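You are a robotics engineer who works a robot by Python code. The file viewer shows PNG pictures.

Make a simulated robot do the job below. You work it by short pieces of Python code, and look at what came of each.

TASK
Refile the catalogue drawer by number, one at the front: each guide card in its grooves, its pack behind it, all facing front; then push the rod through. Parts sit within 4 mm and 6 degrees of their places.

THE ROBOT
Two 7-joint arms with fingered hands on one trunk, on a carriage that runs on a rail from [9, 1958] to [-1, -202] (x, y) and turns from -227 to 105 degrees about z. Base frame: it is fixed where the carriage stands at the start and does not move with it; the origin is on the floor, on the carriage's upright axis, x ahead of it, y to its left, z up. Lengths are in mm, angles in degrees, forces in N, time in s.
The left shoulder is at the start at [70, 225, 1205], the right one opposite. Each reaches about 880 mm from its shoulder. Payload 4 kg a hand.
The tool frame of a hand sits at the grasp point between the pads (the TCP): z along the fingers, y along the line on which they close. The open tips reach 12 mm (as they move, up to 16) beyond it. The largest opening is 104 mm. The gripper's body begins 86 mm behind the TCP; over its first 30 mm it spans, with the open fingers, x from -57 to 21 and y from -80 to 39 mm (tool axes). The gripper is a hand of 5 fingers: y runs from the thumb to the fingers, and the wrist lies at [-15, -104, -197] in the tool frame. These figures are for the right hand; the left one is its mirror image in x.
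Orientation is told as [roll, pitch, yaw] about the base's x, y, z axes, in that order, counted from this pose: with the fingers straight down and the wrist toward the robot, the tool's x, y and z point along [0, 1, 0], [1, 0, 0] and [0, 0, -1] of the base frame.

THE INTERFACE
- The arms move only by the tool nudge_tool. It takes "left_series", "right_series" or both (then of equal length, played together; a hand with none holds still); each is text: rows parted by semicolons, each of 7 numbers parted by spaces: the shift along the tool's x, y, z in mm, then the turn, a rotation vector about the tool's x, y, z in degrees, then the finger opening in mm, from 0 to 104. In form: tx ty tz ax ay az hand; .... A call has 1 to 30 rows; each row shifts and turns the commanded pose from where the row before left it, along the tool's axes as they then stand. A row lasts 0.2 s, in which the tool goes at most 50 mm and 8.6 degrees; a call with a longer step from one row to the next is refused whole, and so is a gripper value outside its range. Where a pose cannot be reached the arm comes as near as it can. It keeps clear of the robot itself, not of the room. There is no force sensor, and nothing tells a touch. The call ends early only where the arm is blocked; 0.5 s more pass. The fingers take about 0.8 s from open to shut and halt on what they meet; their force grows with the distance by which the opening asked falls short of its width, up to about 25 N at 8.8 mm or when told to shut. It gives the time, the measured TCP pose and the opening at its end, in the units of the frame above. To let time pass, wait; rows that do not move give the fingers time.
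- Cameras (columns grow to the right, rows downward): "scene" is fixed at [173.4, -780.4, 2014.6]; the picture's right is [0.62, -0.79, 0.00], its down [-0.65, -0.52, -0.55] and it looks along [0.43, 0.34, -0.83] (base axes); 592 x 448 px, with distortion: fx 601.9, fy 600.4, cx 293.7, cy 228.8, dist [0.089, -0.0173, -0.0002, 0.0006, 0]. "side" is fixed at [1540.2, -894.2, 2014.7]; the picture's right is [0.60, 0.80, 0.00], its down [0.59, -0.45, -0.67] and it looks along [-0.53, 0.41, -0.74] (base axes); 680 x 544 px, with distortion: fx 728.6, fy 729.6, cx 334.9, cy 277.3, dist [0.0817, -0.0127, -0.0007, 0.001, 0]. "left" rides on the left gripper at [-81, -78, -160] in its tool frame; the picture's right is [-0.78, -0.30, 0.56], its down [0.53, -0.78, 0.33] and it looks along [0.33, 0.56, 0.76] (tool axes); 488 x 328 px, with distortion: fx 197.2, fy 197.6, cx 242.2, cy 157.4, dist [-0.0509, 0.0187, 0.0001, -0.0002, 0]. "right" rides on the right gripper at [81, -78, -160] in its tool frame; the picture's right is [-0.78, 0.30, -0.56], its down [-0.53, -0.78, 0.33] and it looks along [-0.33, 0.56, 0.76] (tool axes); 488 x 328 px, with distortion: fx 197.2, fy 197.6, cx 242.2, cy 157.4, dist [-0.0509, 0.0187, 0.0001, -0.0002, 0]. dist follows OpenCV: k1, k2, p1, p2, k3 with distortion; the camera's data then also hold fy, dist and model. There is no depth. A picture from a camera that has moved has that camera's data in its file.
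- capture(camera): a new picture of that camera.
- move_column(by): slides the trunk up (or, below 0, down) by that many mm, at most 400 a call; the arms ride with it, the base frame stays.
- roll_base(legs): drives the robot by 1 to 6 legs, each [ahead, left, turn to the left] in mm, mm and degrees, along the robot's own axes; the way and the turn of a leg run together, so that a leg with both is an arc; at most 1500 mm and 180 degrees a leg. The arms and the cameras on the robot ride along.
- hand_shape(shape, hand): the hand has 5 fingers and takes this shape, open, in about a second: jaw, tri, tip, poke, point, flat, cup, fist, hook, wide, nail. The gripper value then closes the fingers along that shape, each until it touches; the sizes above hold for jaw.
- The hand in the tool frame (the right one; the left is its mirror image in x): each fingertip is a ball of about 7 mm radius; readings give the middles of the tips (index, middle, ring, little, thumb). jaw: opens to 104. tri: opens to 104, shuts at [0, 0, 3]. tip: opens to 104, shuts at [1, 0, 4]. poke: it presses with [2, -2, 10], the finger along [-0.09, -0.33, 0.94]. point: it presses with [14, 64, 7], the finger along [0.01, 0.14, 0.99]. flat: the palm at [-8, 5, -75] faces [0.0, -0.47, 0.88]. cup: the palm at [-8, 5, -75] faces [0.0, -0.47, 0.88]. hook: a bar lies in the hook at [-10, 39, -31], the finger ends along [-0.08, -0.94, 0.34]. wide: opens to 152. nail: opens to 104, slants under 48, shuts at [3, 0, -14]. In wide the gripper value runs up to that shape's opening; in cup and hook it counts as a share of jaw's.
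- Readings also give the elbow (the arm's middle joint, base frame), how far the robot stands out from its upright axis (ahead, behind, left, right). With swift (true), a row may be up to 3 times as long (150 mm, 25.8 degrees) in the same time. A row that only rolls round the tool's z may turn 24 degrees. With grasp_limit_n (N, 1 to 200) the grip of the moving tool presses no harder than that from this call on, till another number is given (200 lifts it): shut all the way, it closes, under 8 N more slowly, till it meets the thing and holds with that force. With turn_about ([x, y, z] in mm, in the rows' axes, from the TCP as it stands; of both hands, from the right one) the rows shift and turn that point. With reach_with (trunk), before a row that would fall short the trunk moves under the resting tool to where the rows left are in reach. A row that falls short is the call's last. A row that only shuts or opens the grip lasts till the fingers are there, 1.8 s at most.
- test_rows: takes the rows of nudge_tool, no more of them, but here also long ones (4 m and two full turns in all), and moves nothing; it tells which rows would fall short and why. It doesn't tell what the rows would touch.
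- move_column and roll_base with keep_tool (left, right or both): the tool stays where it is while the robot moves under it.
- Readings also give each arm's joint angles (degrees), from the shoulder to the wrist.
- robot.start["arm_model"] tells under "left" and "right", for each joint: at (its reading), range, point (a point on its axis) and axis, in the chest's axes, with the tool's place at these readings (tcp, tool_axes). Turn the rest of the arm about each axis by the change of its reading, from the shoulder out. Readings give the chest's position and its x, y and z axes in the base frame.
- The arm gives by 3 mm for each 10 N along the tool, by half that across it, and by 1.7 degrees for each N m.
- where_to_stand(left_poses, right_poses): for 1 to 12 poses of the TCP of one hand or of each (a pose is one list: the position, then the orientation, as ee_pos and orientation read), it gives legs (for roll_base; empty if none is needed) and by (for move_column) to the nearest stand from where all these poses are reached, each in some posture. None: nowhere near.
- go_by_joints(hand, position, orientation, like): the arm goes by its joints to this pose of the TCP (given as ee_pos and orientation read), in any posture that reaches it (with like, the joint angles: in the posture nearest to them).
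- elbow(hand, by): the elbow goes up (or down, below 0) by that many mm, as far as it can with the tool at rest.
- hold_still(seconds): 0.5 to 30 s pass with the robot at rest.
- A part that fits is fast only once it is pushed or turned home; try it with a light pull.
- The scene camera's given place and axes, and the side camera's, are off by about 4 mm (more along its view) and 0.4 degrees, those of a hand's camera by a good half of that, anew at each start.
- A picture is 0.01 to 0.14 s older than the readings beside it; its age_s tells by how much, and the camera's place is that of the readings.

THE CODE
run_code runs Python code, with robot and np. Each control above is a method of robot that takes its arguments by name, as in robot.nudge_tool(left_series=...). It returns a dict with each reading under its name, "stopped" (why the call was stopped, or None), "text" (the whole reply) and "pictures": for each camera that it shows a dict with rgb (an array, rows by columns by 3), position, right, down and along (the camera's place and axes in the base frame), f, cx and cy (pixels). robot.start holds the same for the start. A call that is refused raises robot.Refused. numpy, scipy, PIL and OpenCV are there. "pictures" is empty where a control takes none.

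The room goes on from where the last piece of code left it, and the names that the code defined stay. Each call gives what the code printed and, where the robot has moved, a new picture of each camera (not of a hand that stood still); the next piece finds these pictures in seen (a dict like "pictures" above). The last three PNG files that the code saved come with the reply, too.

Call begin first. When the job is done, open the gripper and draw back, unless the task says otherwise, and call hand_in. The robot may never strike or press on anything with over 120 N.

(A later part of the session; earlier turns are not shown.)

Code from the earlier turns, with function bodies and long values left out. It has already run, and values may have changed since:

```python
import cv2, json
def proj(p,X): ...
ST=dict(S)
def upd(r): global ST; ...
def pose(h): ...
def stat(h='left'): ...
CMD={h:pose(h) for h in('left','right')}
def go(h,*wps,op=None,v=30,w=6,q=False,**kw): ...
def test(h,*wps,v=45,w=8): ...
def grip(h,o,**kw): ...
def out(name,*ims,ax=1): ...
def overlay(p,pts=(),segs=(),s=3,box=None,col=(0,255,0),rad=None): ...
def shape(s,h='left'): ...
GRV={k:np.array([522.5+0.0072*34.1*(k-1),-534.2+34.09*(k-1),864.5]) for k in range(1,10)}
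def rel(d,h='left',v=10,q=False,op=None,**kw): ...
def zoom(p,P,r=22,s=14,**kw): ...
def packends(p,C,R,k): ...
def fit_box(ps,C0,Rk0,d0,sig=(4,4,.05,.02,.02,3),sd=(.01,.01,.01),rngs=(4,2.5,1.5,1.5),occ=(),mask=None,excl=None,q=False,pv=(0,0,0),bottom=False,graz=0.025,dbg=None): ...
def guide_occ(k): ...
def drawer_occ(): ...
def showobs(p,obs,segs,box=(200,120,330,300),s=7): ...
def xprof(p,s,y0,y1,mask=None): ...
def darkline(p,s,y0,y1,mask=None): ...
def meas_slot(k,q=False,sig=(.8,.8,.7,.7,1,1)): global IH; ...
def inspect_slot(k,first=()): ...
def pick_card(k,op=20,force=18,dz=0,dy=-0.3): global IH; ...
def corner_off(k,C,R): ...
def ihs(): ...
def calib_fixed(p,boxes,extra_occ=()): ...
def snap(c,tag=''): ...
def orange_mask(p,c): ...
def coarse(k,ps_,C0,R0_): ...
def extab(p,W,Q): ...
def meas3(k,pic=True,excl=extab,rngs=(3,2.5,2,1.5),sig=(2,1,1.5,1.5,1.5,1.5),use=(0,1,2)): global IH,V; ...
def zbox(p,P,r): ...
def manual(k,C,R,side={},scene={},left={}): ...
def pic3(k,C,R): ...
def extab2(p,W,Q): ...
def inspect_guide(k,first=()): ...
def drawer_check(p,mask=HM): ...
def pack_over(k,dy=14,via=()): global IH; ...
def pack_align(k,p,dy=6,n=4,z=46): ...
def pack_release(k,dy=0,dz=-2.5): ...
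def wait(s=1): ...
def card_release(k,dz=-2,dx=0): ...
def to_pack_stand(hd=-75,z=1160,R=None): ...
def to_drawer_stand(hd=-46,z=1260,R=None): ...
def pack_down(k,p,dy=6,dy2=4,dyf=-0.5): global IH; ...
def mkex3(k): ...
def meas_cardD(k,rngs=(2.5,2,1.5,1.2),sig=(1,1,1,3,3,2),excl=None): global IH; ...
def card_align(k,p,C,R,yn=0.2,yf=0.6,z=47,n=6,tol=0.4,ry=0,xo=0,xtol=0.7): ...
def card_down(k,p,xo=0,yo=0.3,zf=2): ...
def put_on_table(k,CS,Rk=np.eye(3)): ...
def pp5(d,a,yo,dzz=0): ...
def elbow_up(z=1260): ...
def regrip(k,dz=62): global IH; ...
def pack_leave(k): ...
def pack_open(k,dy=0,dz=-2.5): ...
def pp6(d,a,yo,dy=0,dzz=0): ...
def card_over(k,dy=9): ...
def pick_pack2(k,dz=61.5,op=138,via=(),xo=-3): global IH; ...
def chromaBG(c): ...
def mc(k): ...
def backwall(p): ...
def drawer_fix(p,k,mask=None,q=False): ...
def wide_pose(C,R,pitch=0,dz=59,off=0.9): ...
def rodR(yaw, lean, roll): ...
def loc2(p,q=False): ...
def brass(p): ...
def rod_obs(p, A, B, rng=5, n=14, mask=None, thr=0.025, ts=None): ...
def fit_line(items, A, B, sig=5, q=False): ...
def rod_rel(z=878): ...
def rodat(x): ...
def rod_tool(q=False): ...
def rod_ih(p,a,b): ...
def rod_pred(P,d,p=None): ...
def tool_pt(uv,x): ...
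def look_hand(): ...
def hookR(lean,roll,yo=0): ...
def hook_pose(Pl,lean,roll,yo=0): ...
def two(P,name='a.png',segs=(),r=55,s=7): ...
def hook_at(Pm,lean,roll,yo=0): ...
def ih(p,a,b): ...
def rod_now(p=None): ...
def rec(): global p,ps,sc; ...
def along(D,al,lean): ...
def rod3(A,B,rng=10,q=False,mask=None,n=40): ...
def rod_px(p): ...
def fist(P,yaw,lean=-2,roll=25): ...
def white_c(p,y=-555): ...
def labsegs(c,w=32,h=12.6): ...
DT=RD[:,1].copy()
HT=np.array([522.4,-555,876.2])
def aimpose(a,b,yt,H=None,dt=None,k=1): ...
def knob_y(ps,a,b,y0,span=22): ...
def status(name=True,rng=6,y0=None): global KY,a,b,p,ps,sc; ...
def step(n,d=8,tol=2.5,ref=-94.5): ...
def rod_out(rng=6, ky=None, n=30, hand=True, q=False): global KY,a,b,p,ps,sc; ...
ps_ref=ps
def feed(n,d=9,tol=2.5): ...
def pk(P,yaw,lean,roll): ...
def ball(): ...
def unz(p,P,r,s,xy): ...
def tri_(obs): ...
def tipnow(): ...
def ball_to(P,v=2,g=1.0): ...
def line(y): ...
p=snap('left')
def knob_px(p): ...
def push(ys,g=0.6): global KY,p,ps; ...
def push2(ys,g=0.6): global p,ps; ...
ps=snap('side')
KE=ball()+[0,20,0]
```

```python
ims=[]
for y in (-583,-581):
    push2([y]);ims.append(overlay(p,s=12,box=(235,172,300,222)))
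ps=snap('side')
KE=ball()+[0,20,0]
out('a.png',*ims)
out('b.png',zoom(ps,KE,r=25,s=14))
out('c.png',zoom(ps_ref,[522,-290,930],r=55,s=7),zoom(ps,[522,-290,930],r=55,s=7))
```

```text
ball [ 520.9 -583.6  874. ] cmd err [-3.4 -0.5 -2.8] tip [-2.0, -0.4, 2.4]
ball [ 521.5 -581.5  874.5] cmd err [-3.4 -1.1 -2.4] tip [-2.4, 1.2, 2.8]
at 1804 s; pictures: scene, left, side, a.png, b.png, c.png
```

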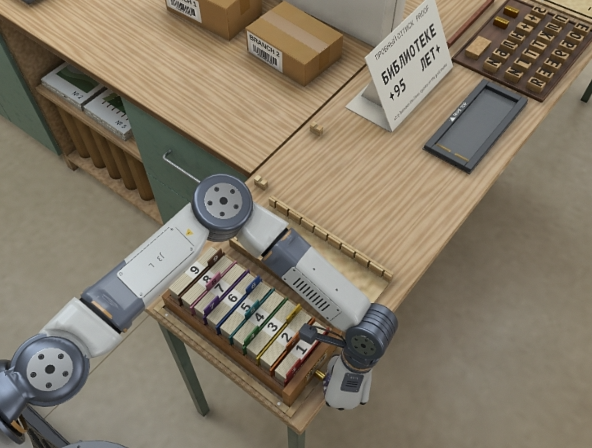

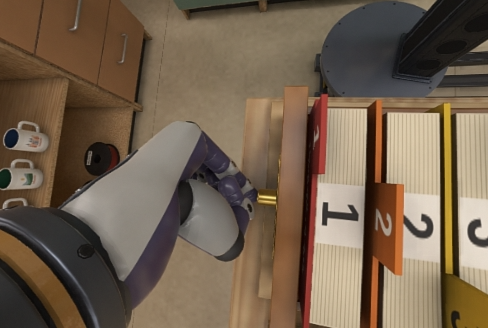

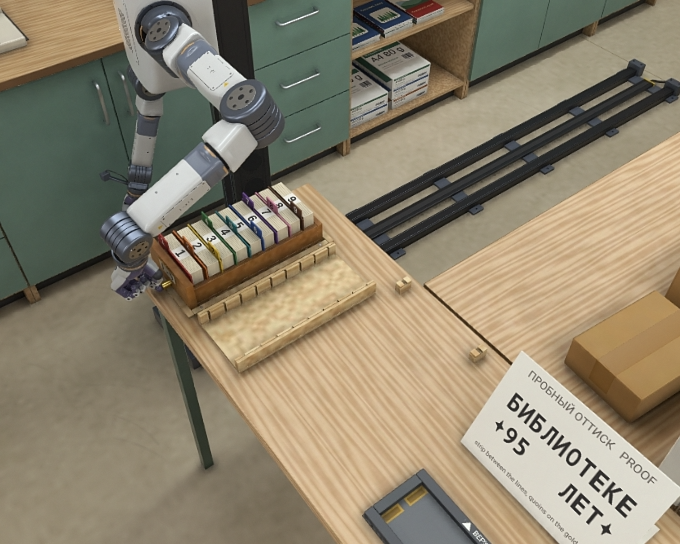

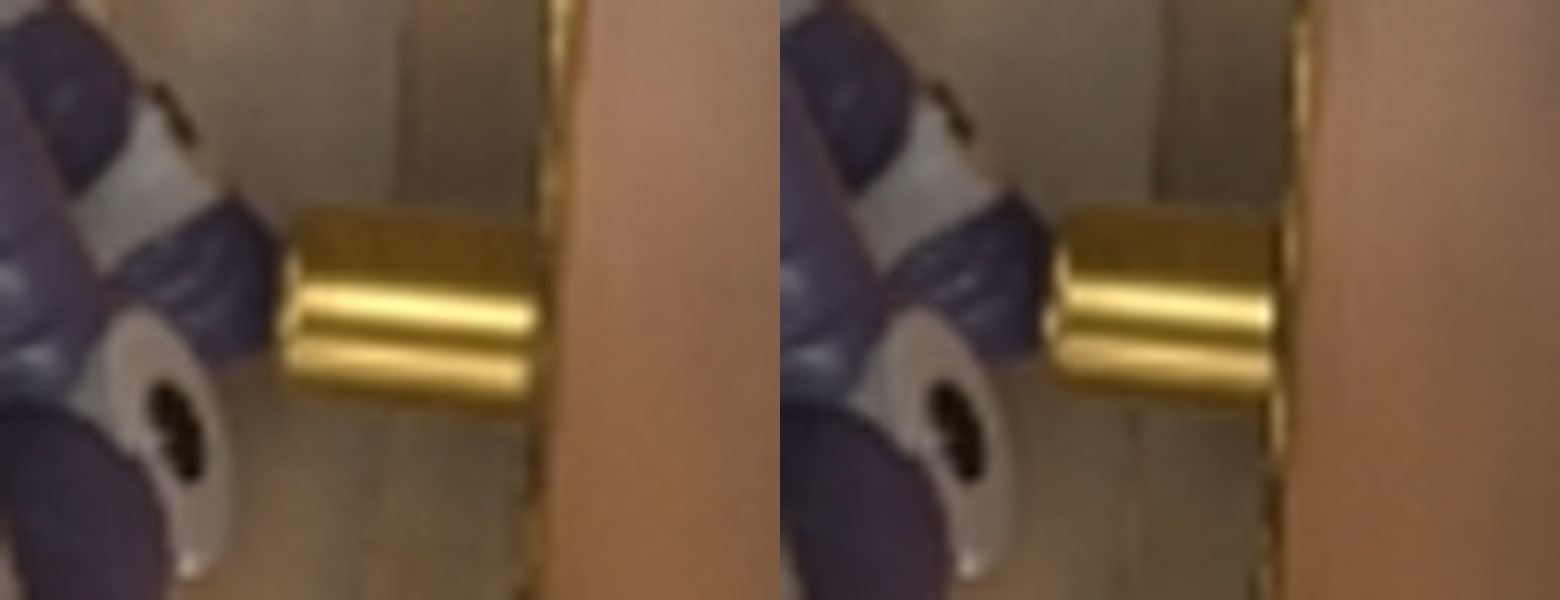

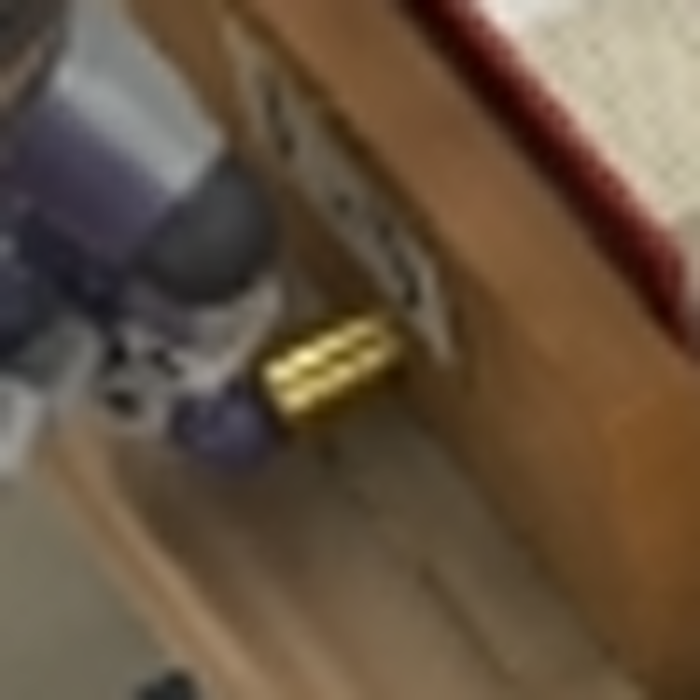

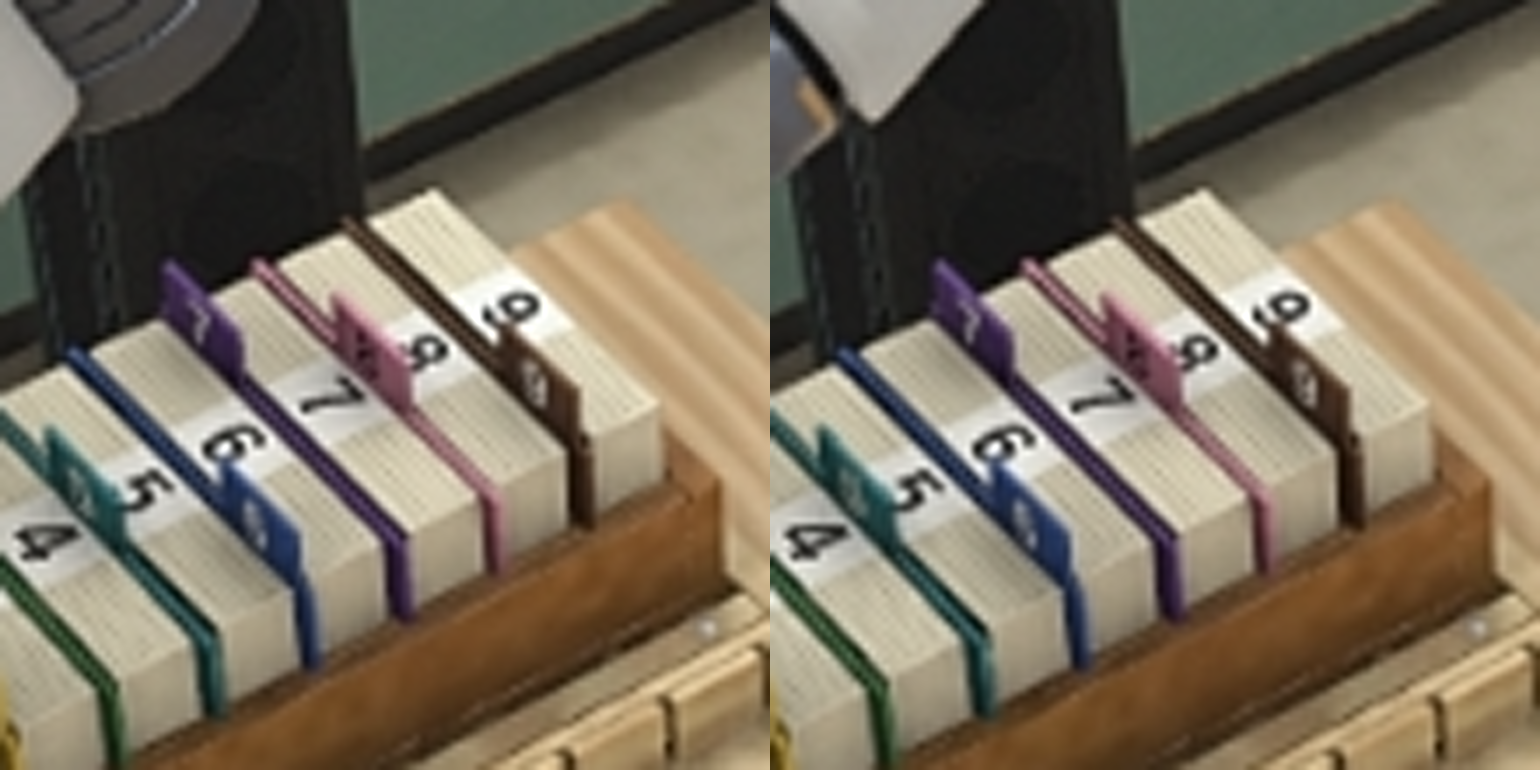

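```python
ims=[]
rel(DT*1.8,v=1,q=True);p=snap('left');print(ball(),ST['left_fingertips'][0]);ims.append(overlay(p,s=12,box=(235,172,300,222)))
rel(-DT*14,v=4,q=True);p=snap('left');print(ball(),ST['left_fingertips'][0]);ims.append(overlay(p,s=12,box=(245,172,310,222)))
ps=snap('side');sc=snap('scene')
out('a.png',*ims)
out('b.png',zoom(ps,HT,r=25,s=14),zoom(sc,HT,r=25,s=14))
out('c.png',zoom(ps_ref,[522,-290,930],r=55,s=7),zoom(ps,[522,-290,930],r=55,s=7))
loc2(p,q=True);print(p['position'])
```

```text
[ 521.754 -580.939  875.461] [-2.0, 2.9, 2.7]
[ 522.953 -592.136  874.865] [-3.1, -0.5, 2.7]
[ 502.764 -562.332 1064.165]
at 1806 s; pictures: scene, left, side, a.png, b.png, c.png
```

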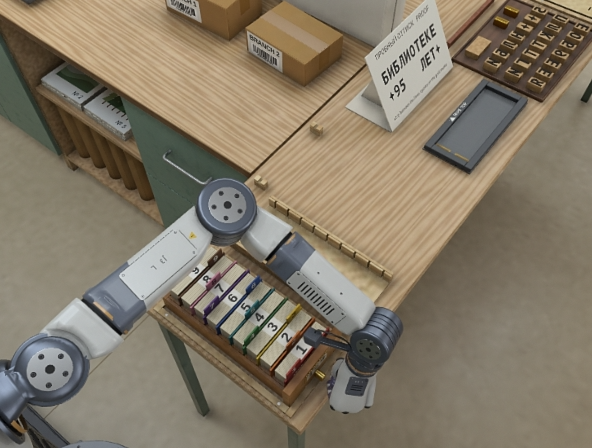

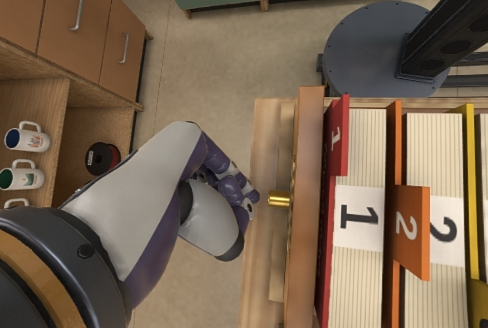

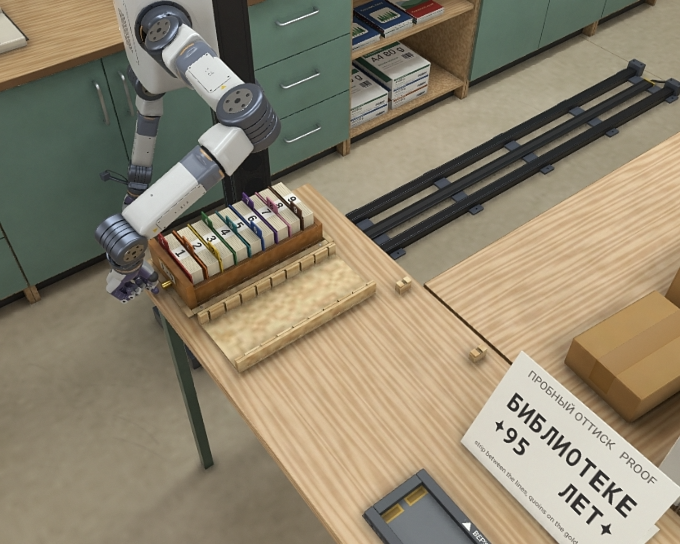

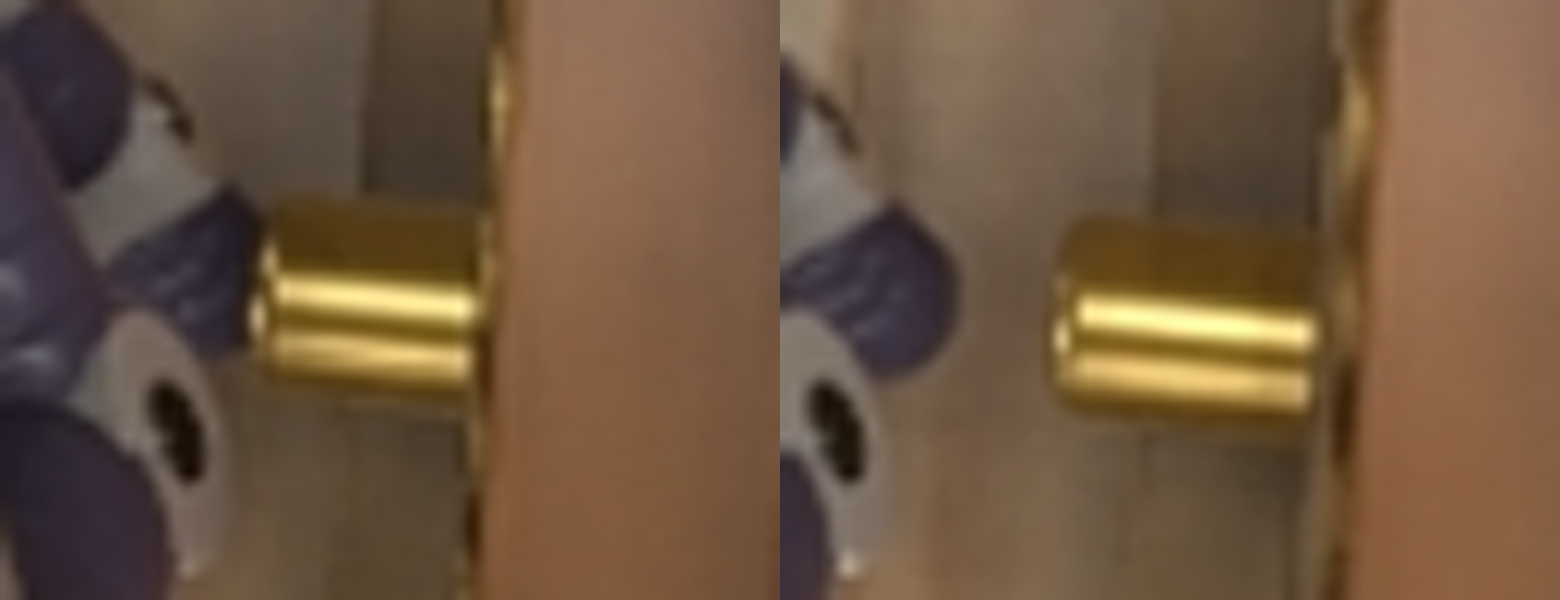

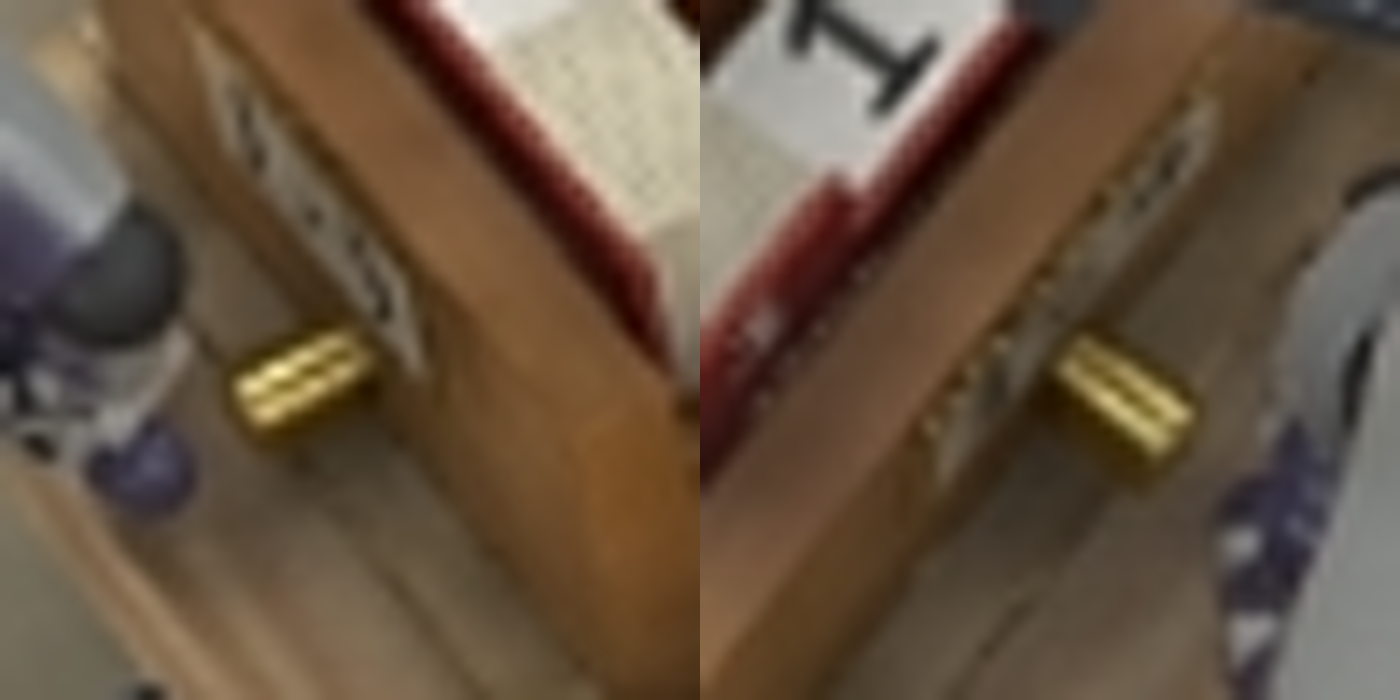

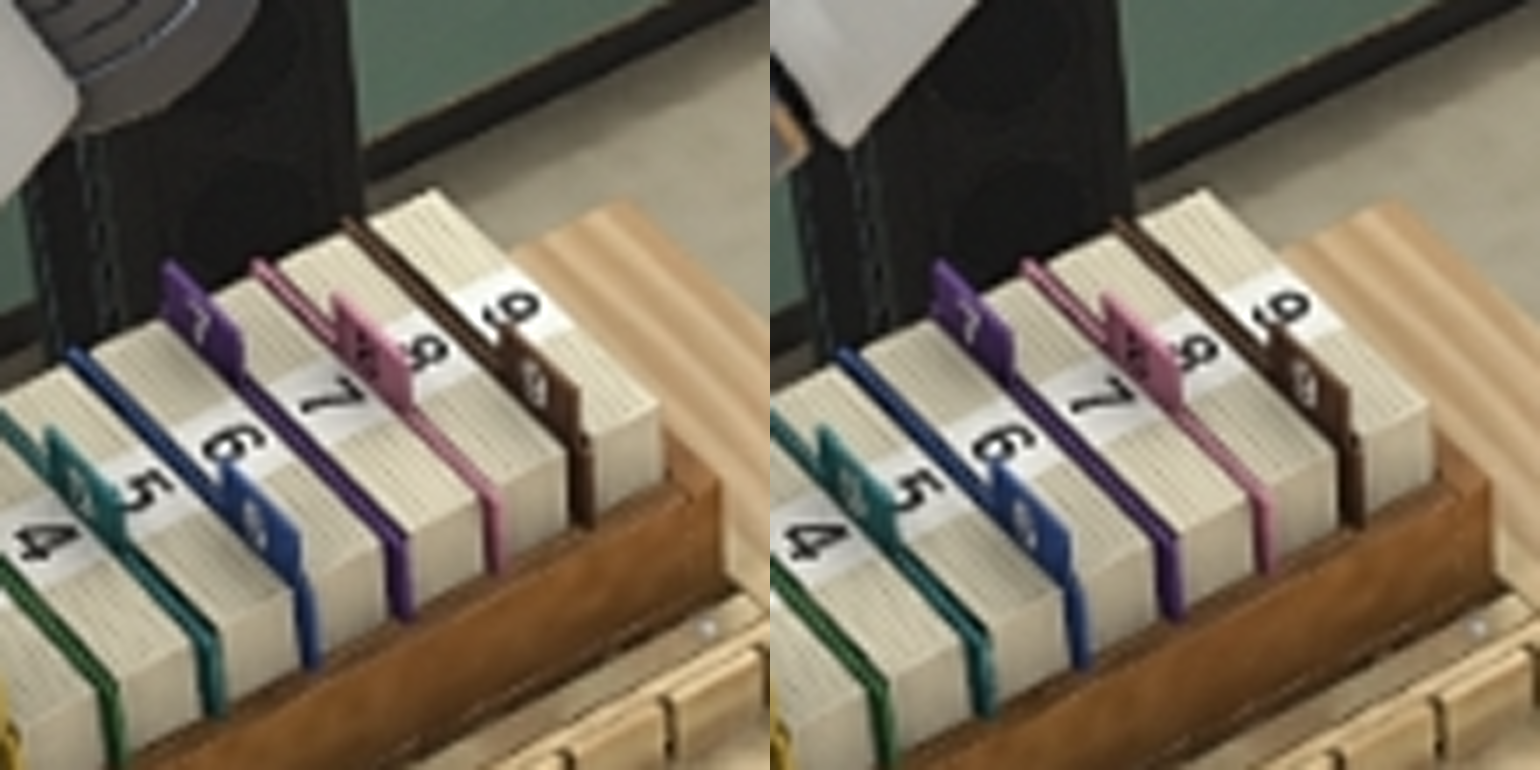

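```python
rel(-DT*40,v=10,q=True)
p0=snap('left')
rel([0,-10,170],v=25)
R_=CMD['left'][1]
wp=(np.array([522,-470,1060.]),R_)
test('left',wp)
out('a.png',overlay(p0,s=3))
```

```text
left t=1809 [ 523.1 -646.4 1046.1] [ -13.6   24.1 -150.6] open 0.0 q [  70.   94.  -57.   80.  107. -105.  -51.] elb [ 538. -376. 1193.] base [2.8, -194.8, -101.4] chest z 1180.9
   err [-2.417 -1.278 -2.417] [0.162 0.456 0.102]
every row is in reach
left fingertips at the last pose, as now bent (base frame): [[520.0, -466.0, 1056.0], [518.0, -495.0, 1099.0], [527.0, -509.0, 1104.0], [533.0, -521.0, 1108.0], [510.0, -481.0, 1097.0]]
at 1809 s; pictures: scene, left, side, a.png
```

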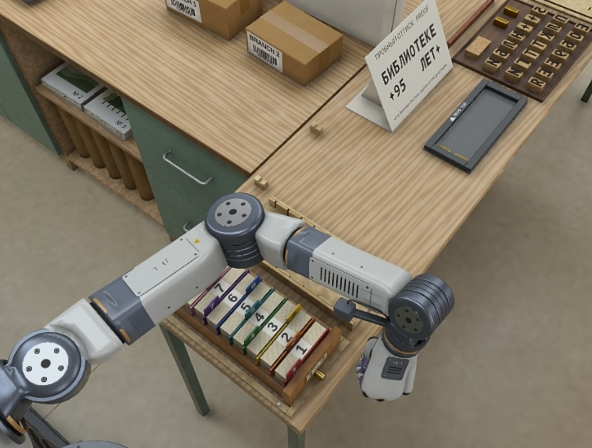

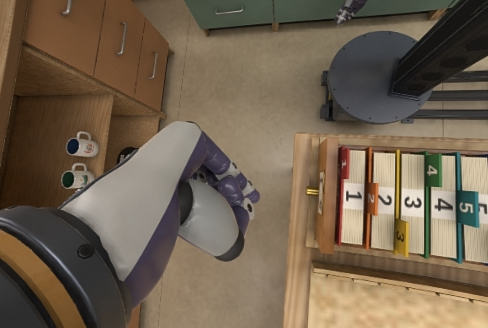

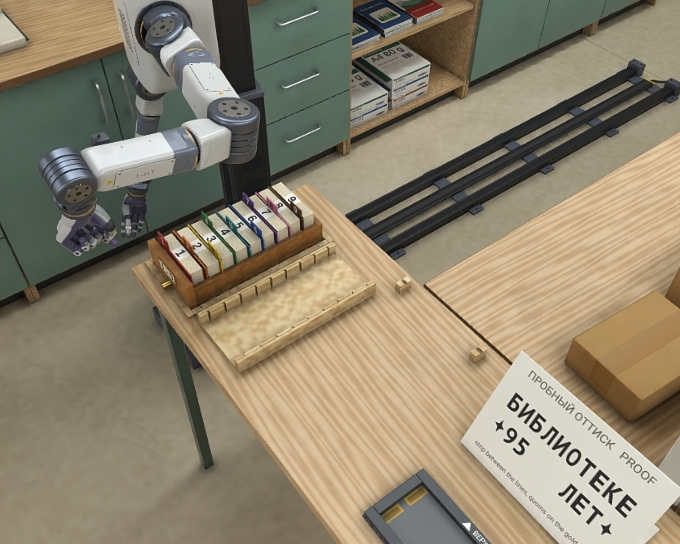

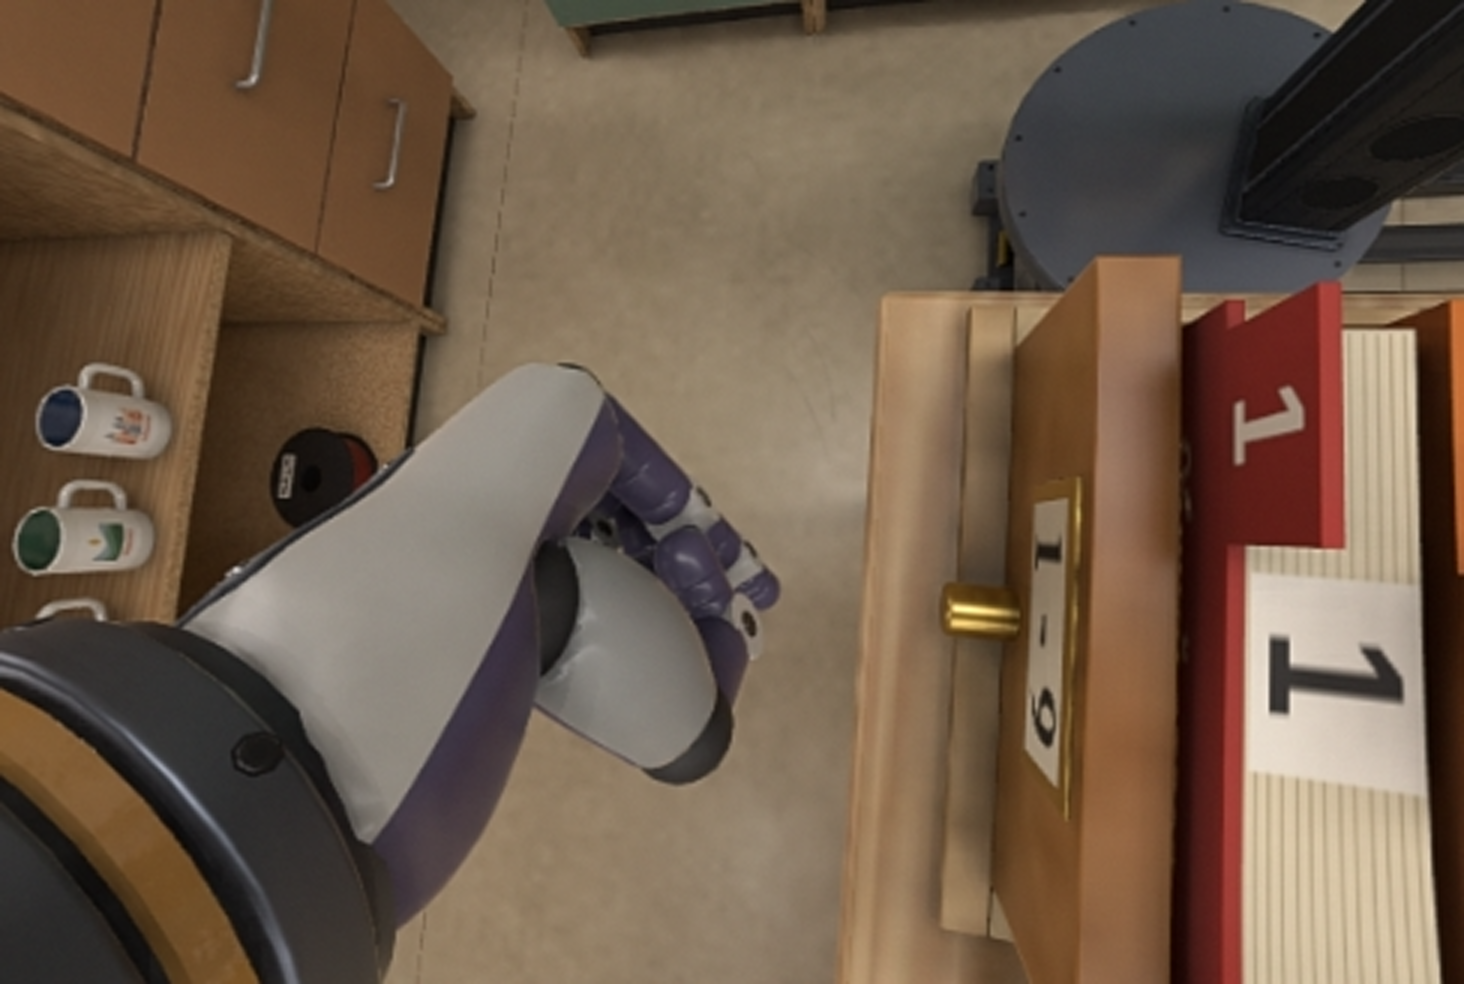

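```python
go('left',(np.array([522,-540,1045.]),R_),v=25)
p1=snap('left')
r=test('left',(np.array([522,-420,1045.]),R_))
if 'every row' in r['text']:
    go('left',(np.array([522,-420,1045.]),R_),v=25)
p2=snap('left')
out('a.png',overlay(p1,s=6,box=(235,120,488,275)))
out('b.png',overlay(p2,s=6,box=(235,120,488,275)))
```

```text
left t=1811 [ 518.9 -539.  1041.7] [ -13.5   24.2 -150.8] open 0.0 q [ 72. 114. -67. 100. 115. -98. -53.] elb [ 542. -265. 1225.] base [2.8, -194.7, -101.4] chest z 1180.7
   err [-3.1  1.  -3.3] [ 0.133  0.324 -0.139]
every row is in reach
left fingertips at the last pose, as now bent (base frame): [[520.0, -416.0, 1041.0], [518.0, -445.0, 1084.0], [527.0, -459.0, 1089.0], [533.0, -471.0, 1093.0], [510.0, -431.0, 1082.0]]
left t=1812 [ 520.3 -420.1 1042.9] [ -13.5   24.1 -150.8] open 0.0 q [ 77. 134. -73. 113. 118. -98. -60.] elb [ 502. -150. 1238.] base [2.8, -194.7, -101.4] chest z 1180.9
   err [-1.7 -0.1 -2.1] [ 0.084  0.411 -0.139]
at 1812 s; pictures: scene, left, side, a.png, b.png
```

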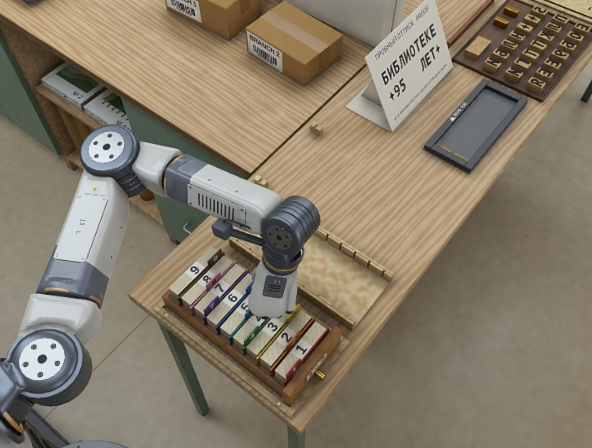

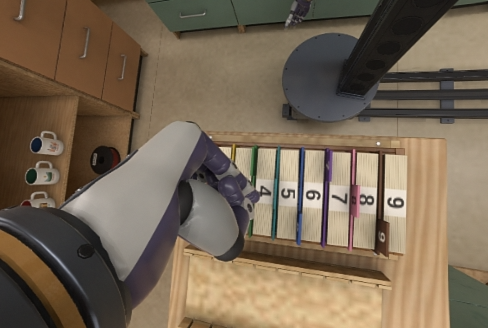

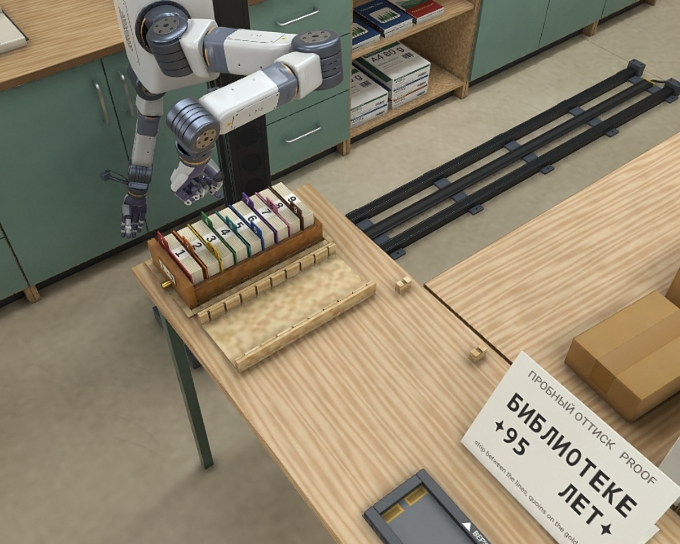

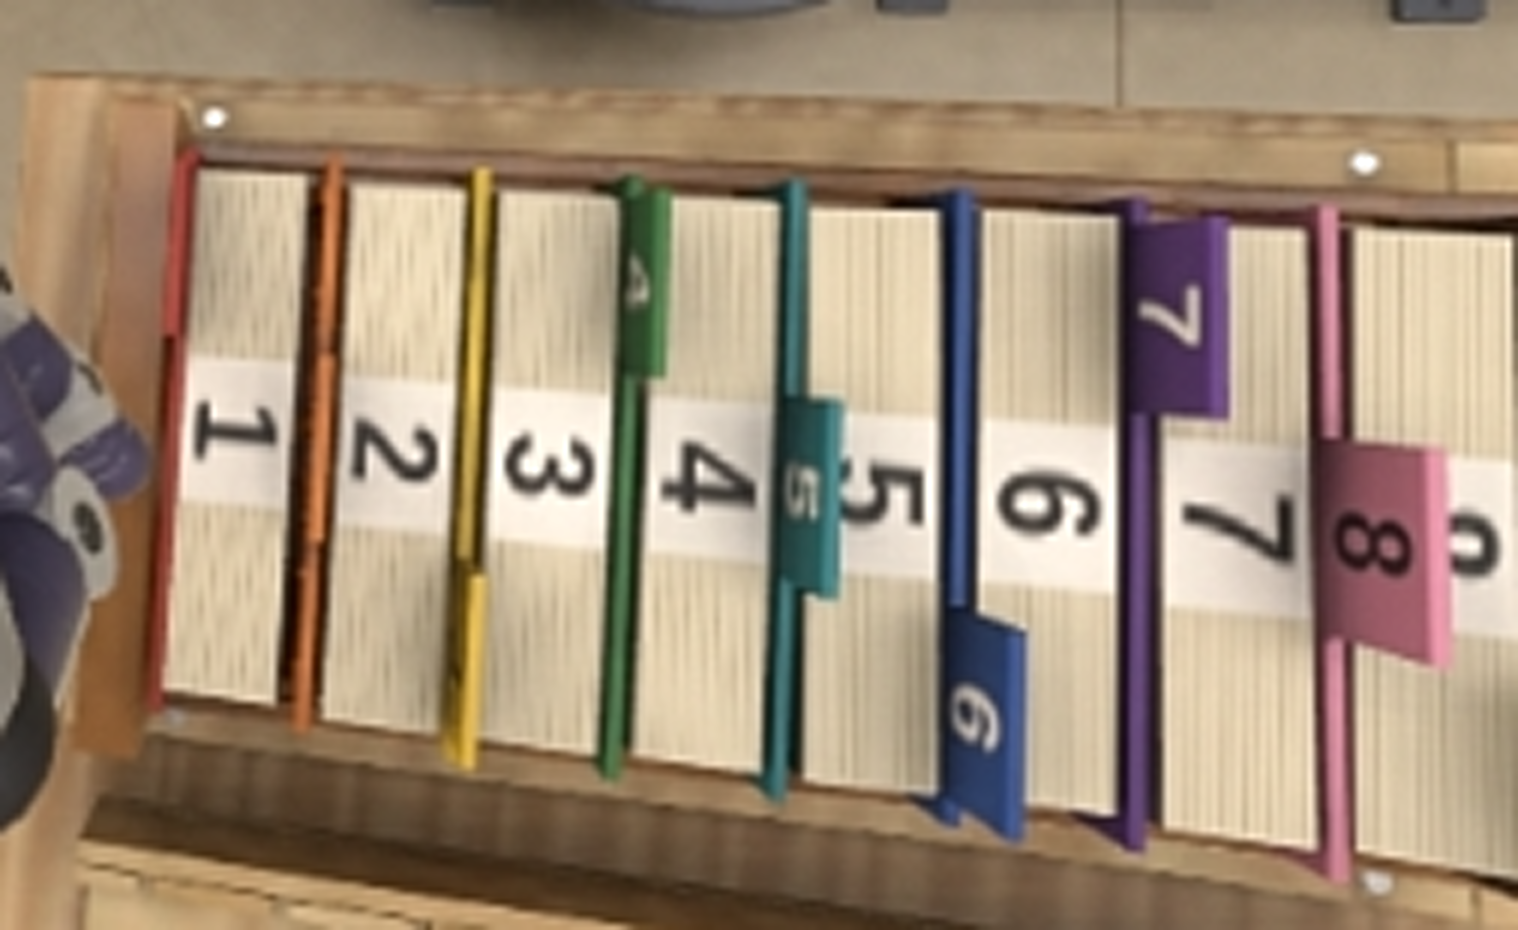

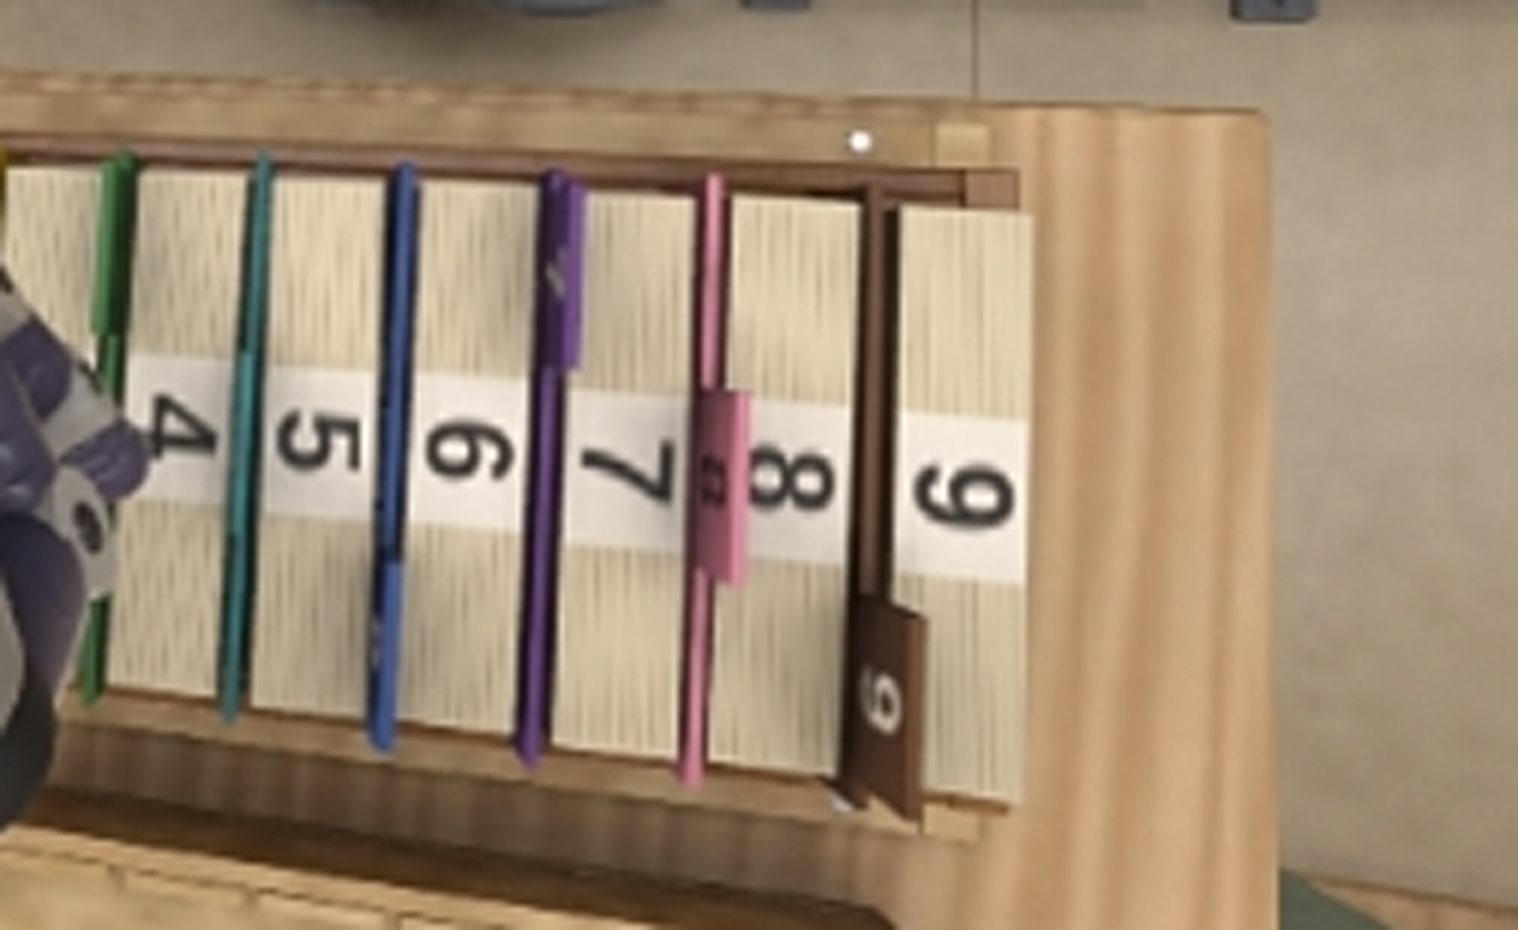

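```python
r=test('left',(np.array([500,-600,1060.]),R_),(np.array([400,-720,1080.]),R_))
if 'every row' in r['text']:
    go('left',(np.array([500,-600,1060.]),R_),(np.array([400,-720,1080.]),R_),v=30)
    shape('jaw');grip('left',104)
upd(robot.hold_still(seconds=3))
ps=snap('side');sc=snap('scene')
# sub-pixel shift of every tab and pack label against the side picture taken earlier in the push
def shift(P,r=6):
    u,v=proj(ps,P)[0].round().astype(int);g=lambda q:cv2.cvtColor(q['rgb'][v-r:v+r+1,u-r:u+r+1],cv2.COLOR_RGB2GRAY).astype(np.float32)
    W=np.eye(2,3,dtype=np.float32)
    try: cc,W=cv2.findTransformECC(g(ps_ref),g(ps),W,cv2.MOTION_TRANSLATION,(3,60,1e-5),None,1);return W[:,2].round(2)
    except Exception as e: return None
G=[np.array(GRV(k) if callable(GRV) else GRV[k if isinstance(GRV,dict) else k-1]) for k in range(1,10)]
for k,g_ in enumerate(G,1): print(k,'guide',shift([g_[0]+[-38,0,38][(k-1)%3],g_[1],955],5),'pack',shift([g_[0],g_[1]+17,940]))
s0=robot.start['pictures']
out('a.png',s0['side']['rgb'],ps['rgb'])
out('b.png',s0['scene']['rgb'],sc['rgb'])
out('c.png',zoom(ps,[522,-400,910],r=110,s=6))
```

```text
every row is in reach
left fingertips at the last pose, as now bent (base frame): [[398.0, -717.0, 1076.0], [395.0, -745.0, 1119.0], [405.0, -760.0, 1124.0], [411.0, -772.0, 1128.0], [388.0, -731.0, 1116.0]]
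left t=1816 [ 398.3 -721.7 1078.2] [ -13.6   24.1 -150.8] open 0.0 q [  77.   75.  -54.   82.  102. -110.  -31.] elb [ 502. -474. 1169.] base [2.8, -194.8, -101.4] chest z 1180.9
   err [-1.7 -1.7 -1.8] [ 0.163  0.456 -0.098]
jaw 94.5 [[-4.1, 52.8, 5.5], [11.1, 50.6, 4.4], [28.0, 52.4, 2.3], [43.3, 48.2, -14.4], [0.3, -57.2, 2.0]]
opening 97.4
1 guide [-0.    0.01] pack [0.   0.01]
2 guide [-0.11 -0.01] pack [ 0.03 -0.01]
3 guide [-0.09  0.02] pack [-0.01 -0.02]
4 guide [-0.12 -0.03] pack [-0.15 -0.2 ]
5 guide [ 0.08 -0.09] pack [ 0.05 -0.02]
6 guide [0.01 0.05] pack [ 0.02 -0.  ]
7 guide [ 0.05 -0.03] pack [0.04 0.  ]
8 guide [-0.01 -0.  ] pack [0.   0.01]
9 guide [0.01 0.01] pack [ 0.02 -0.02]
at 1820 s; pictures: scene, left, side, a.png, b.png, c.png
```

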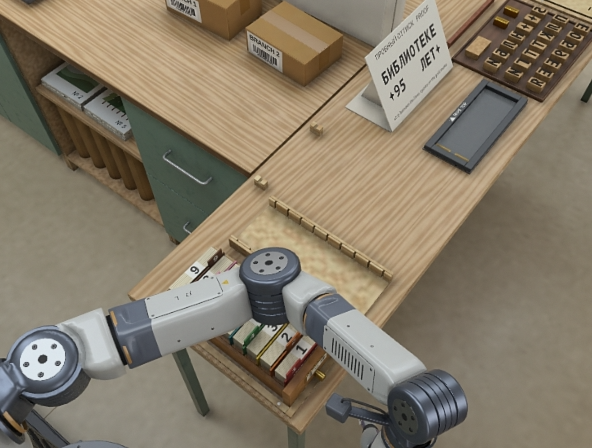

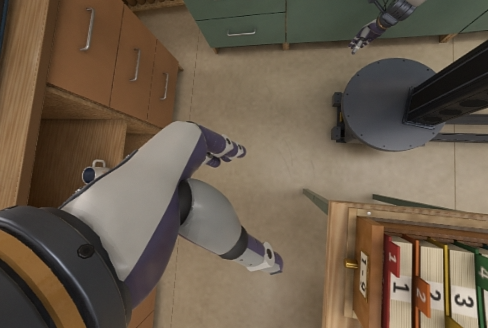

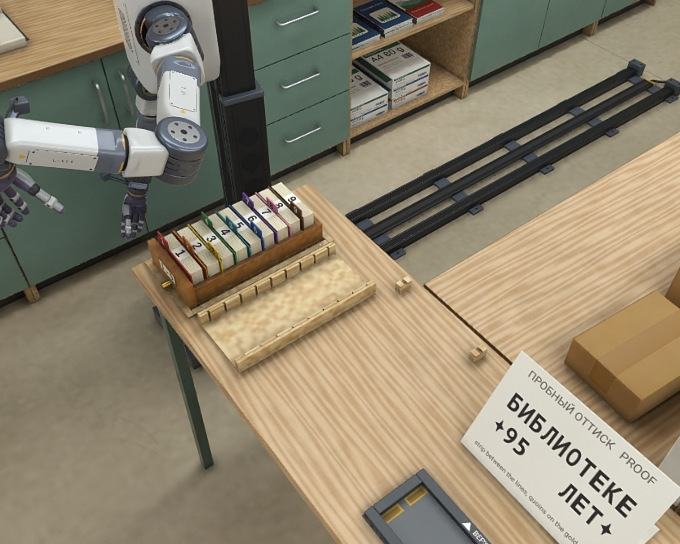

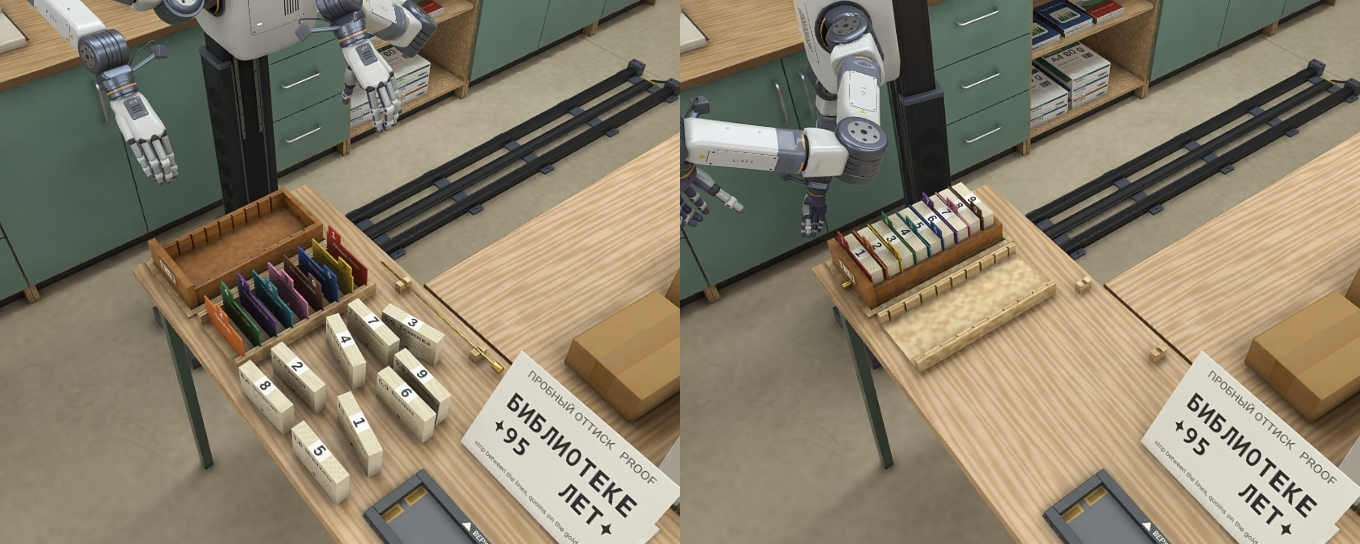

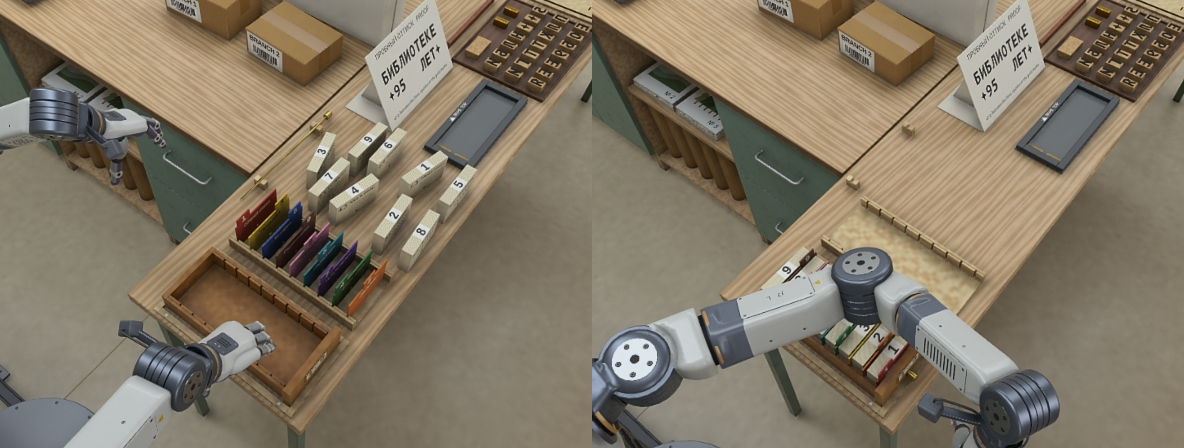

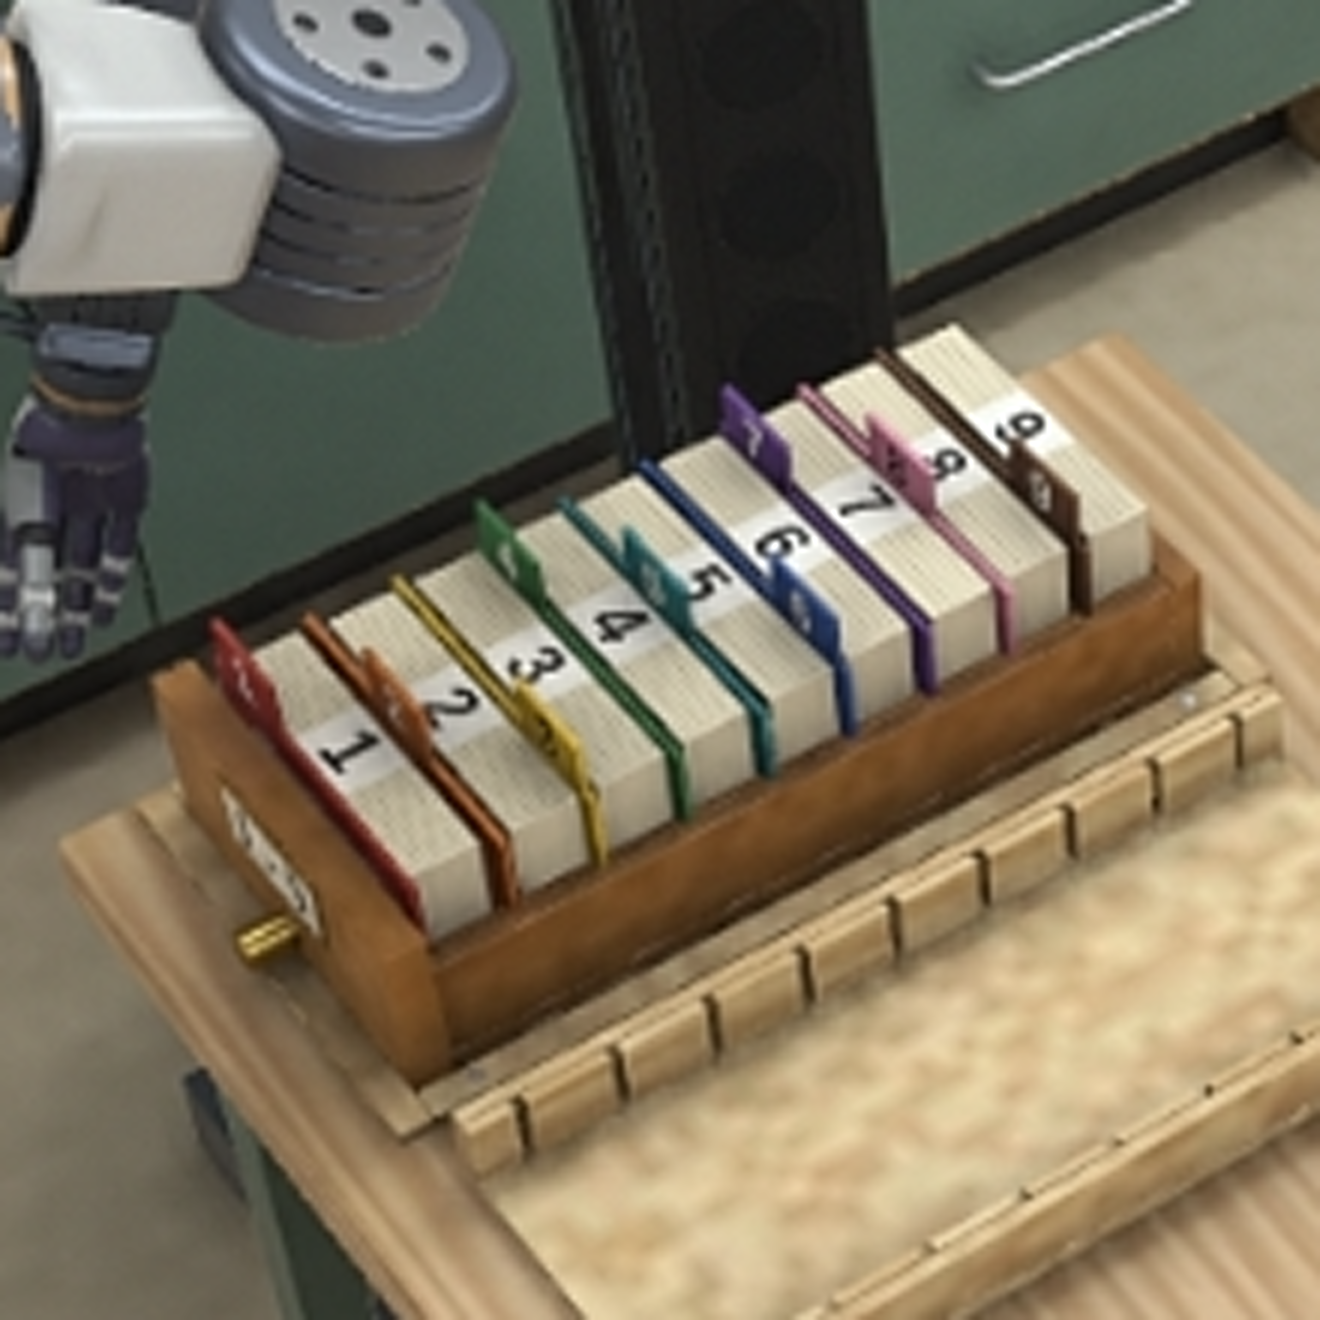

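Request:
hand_in()

```text
Handed in.
```

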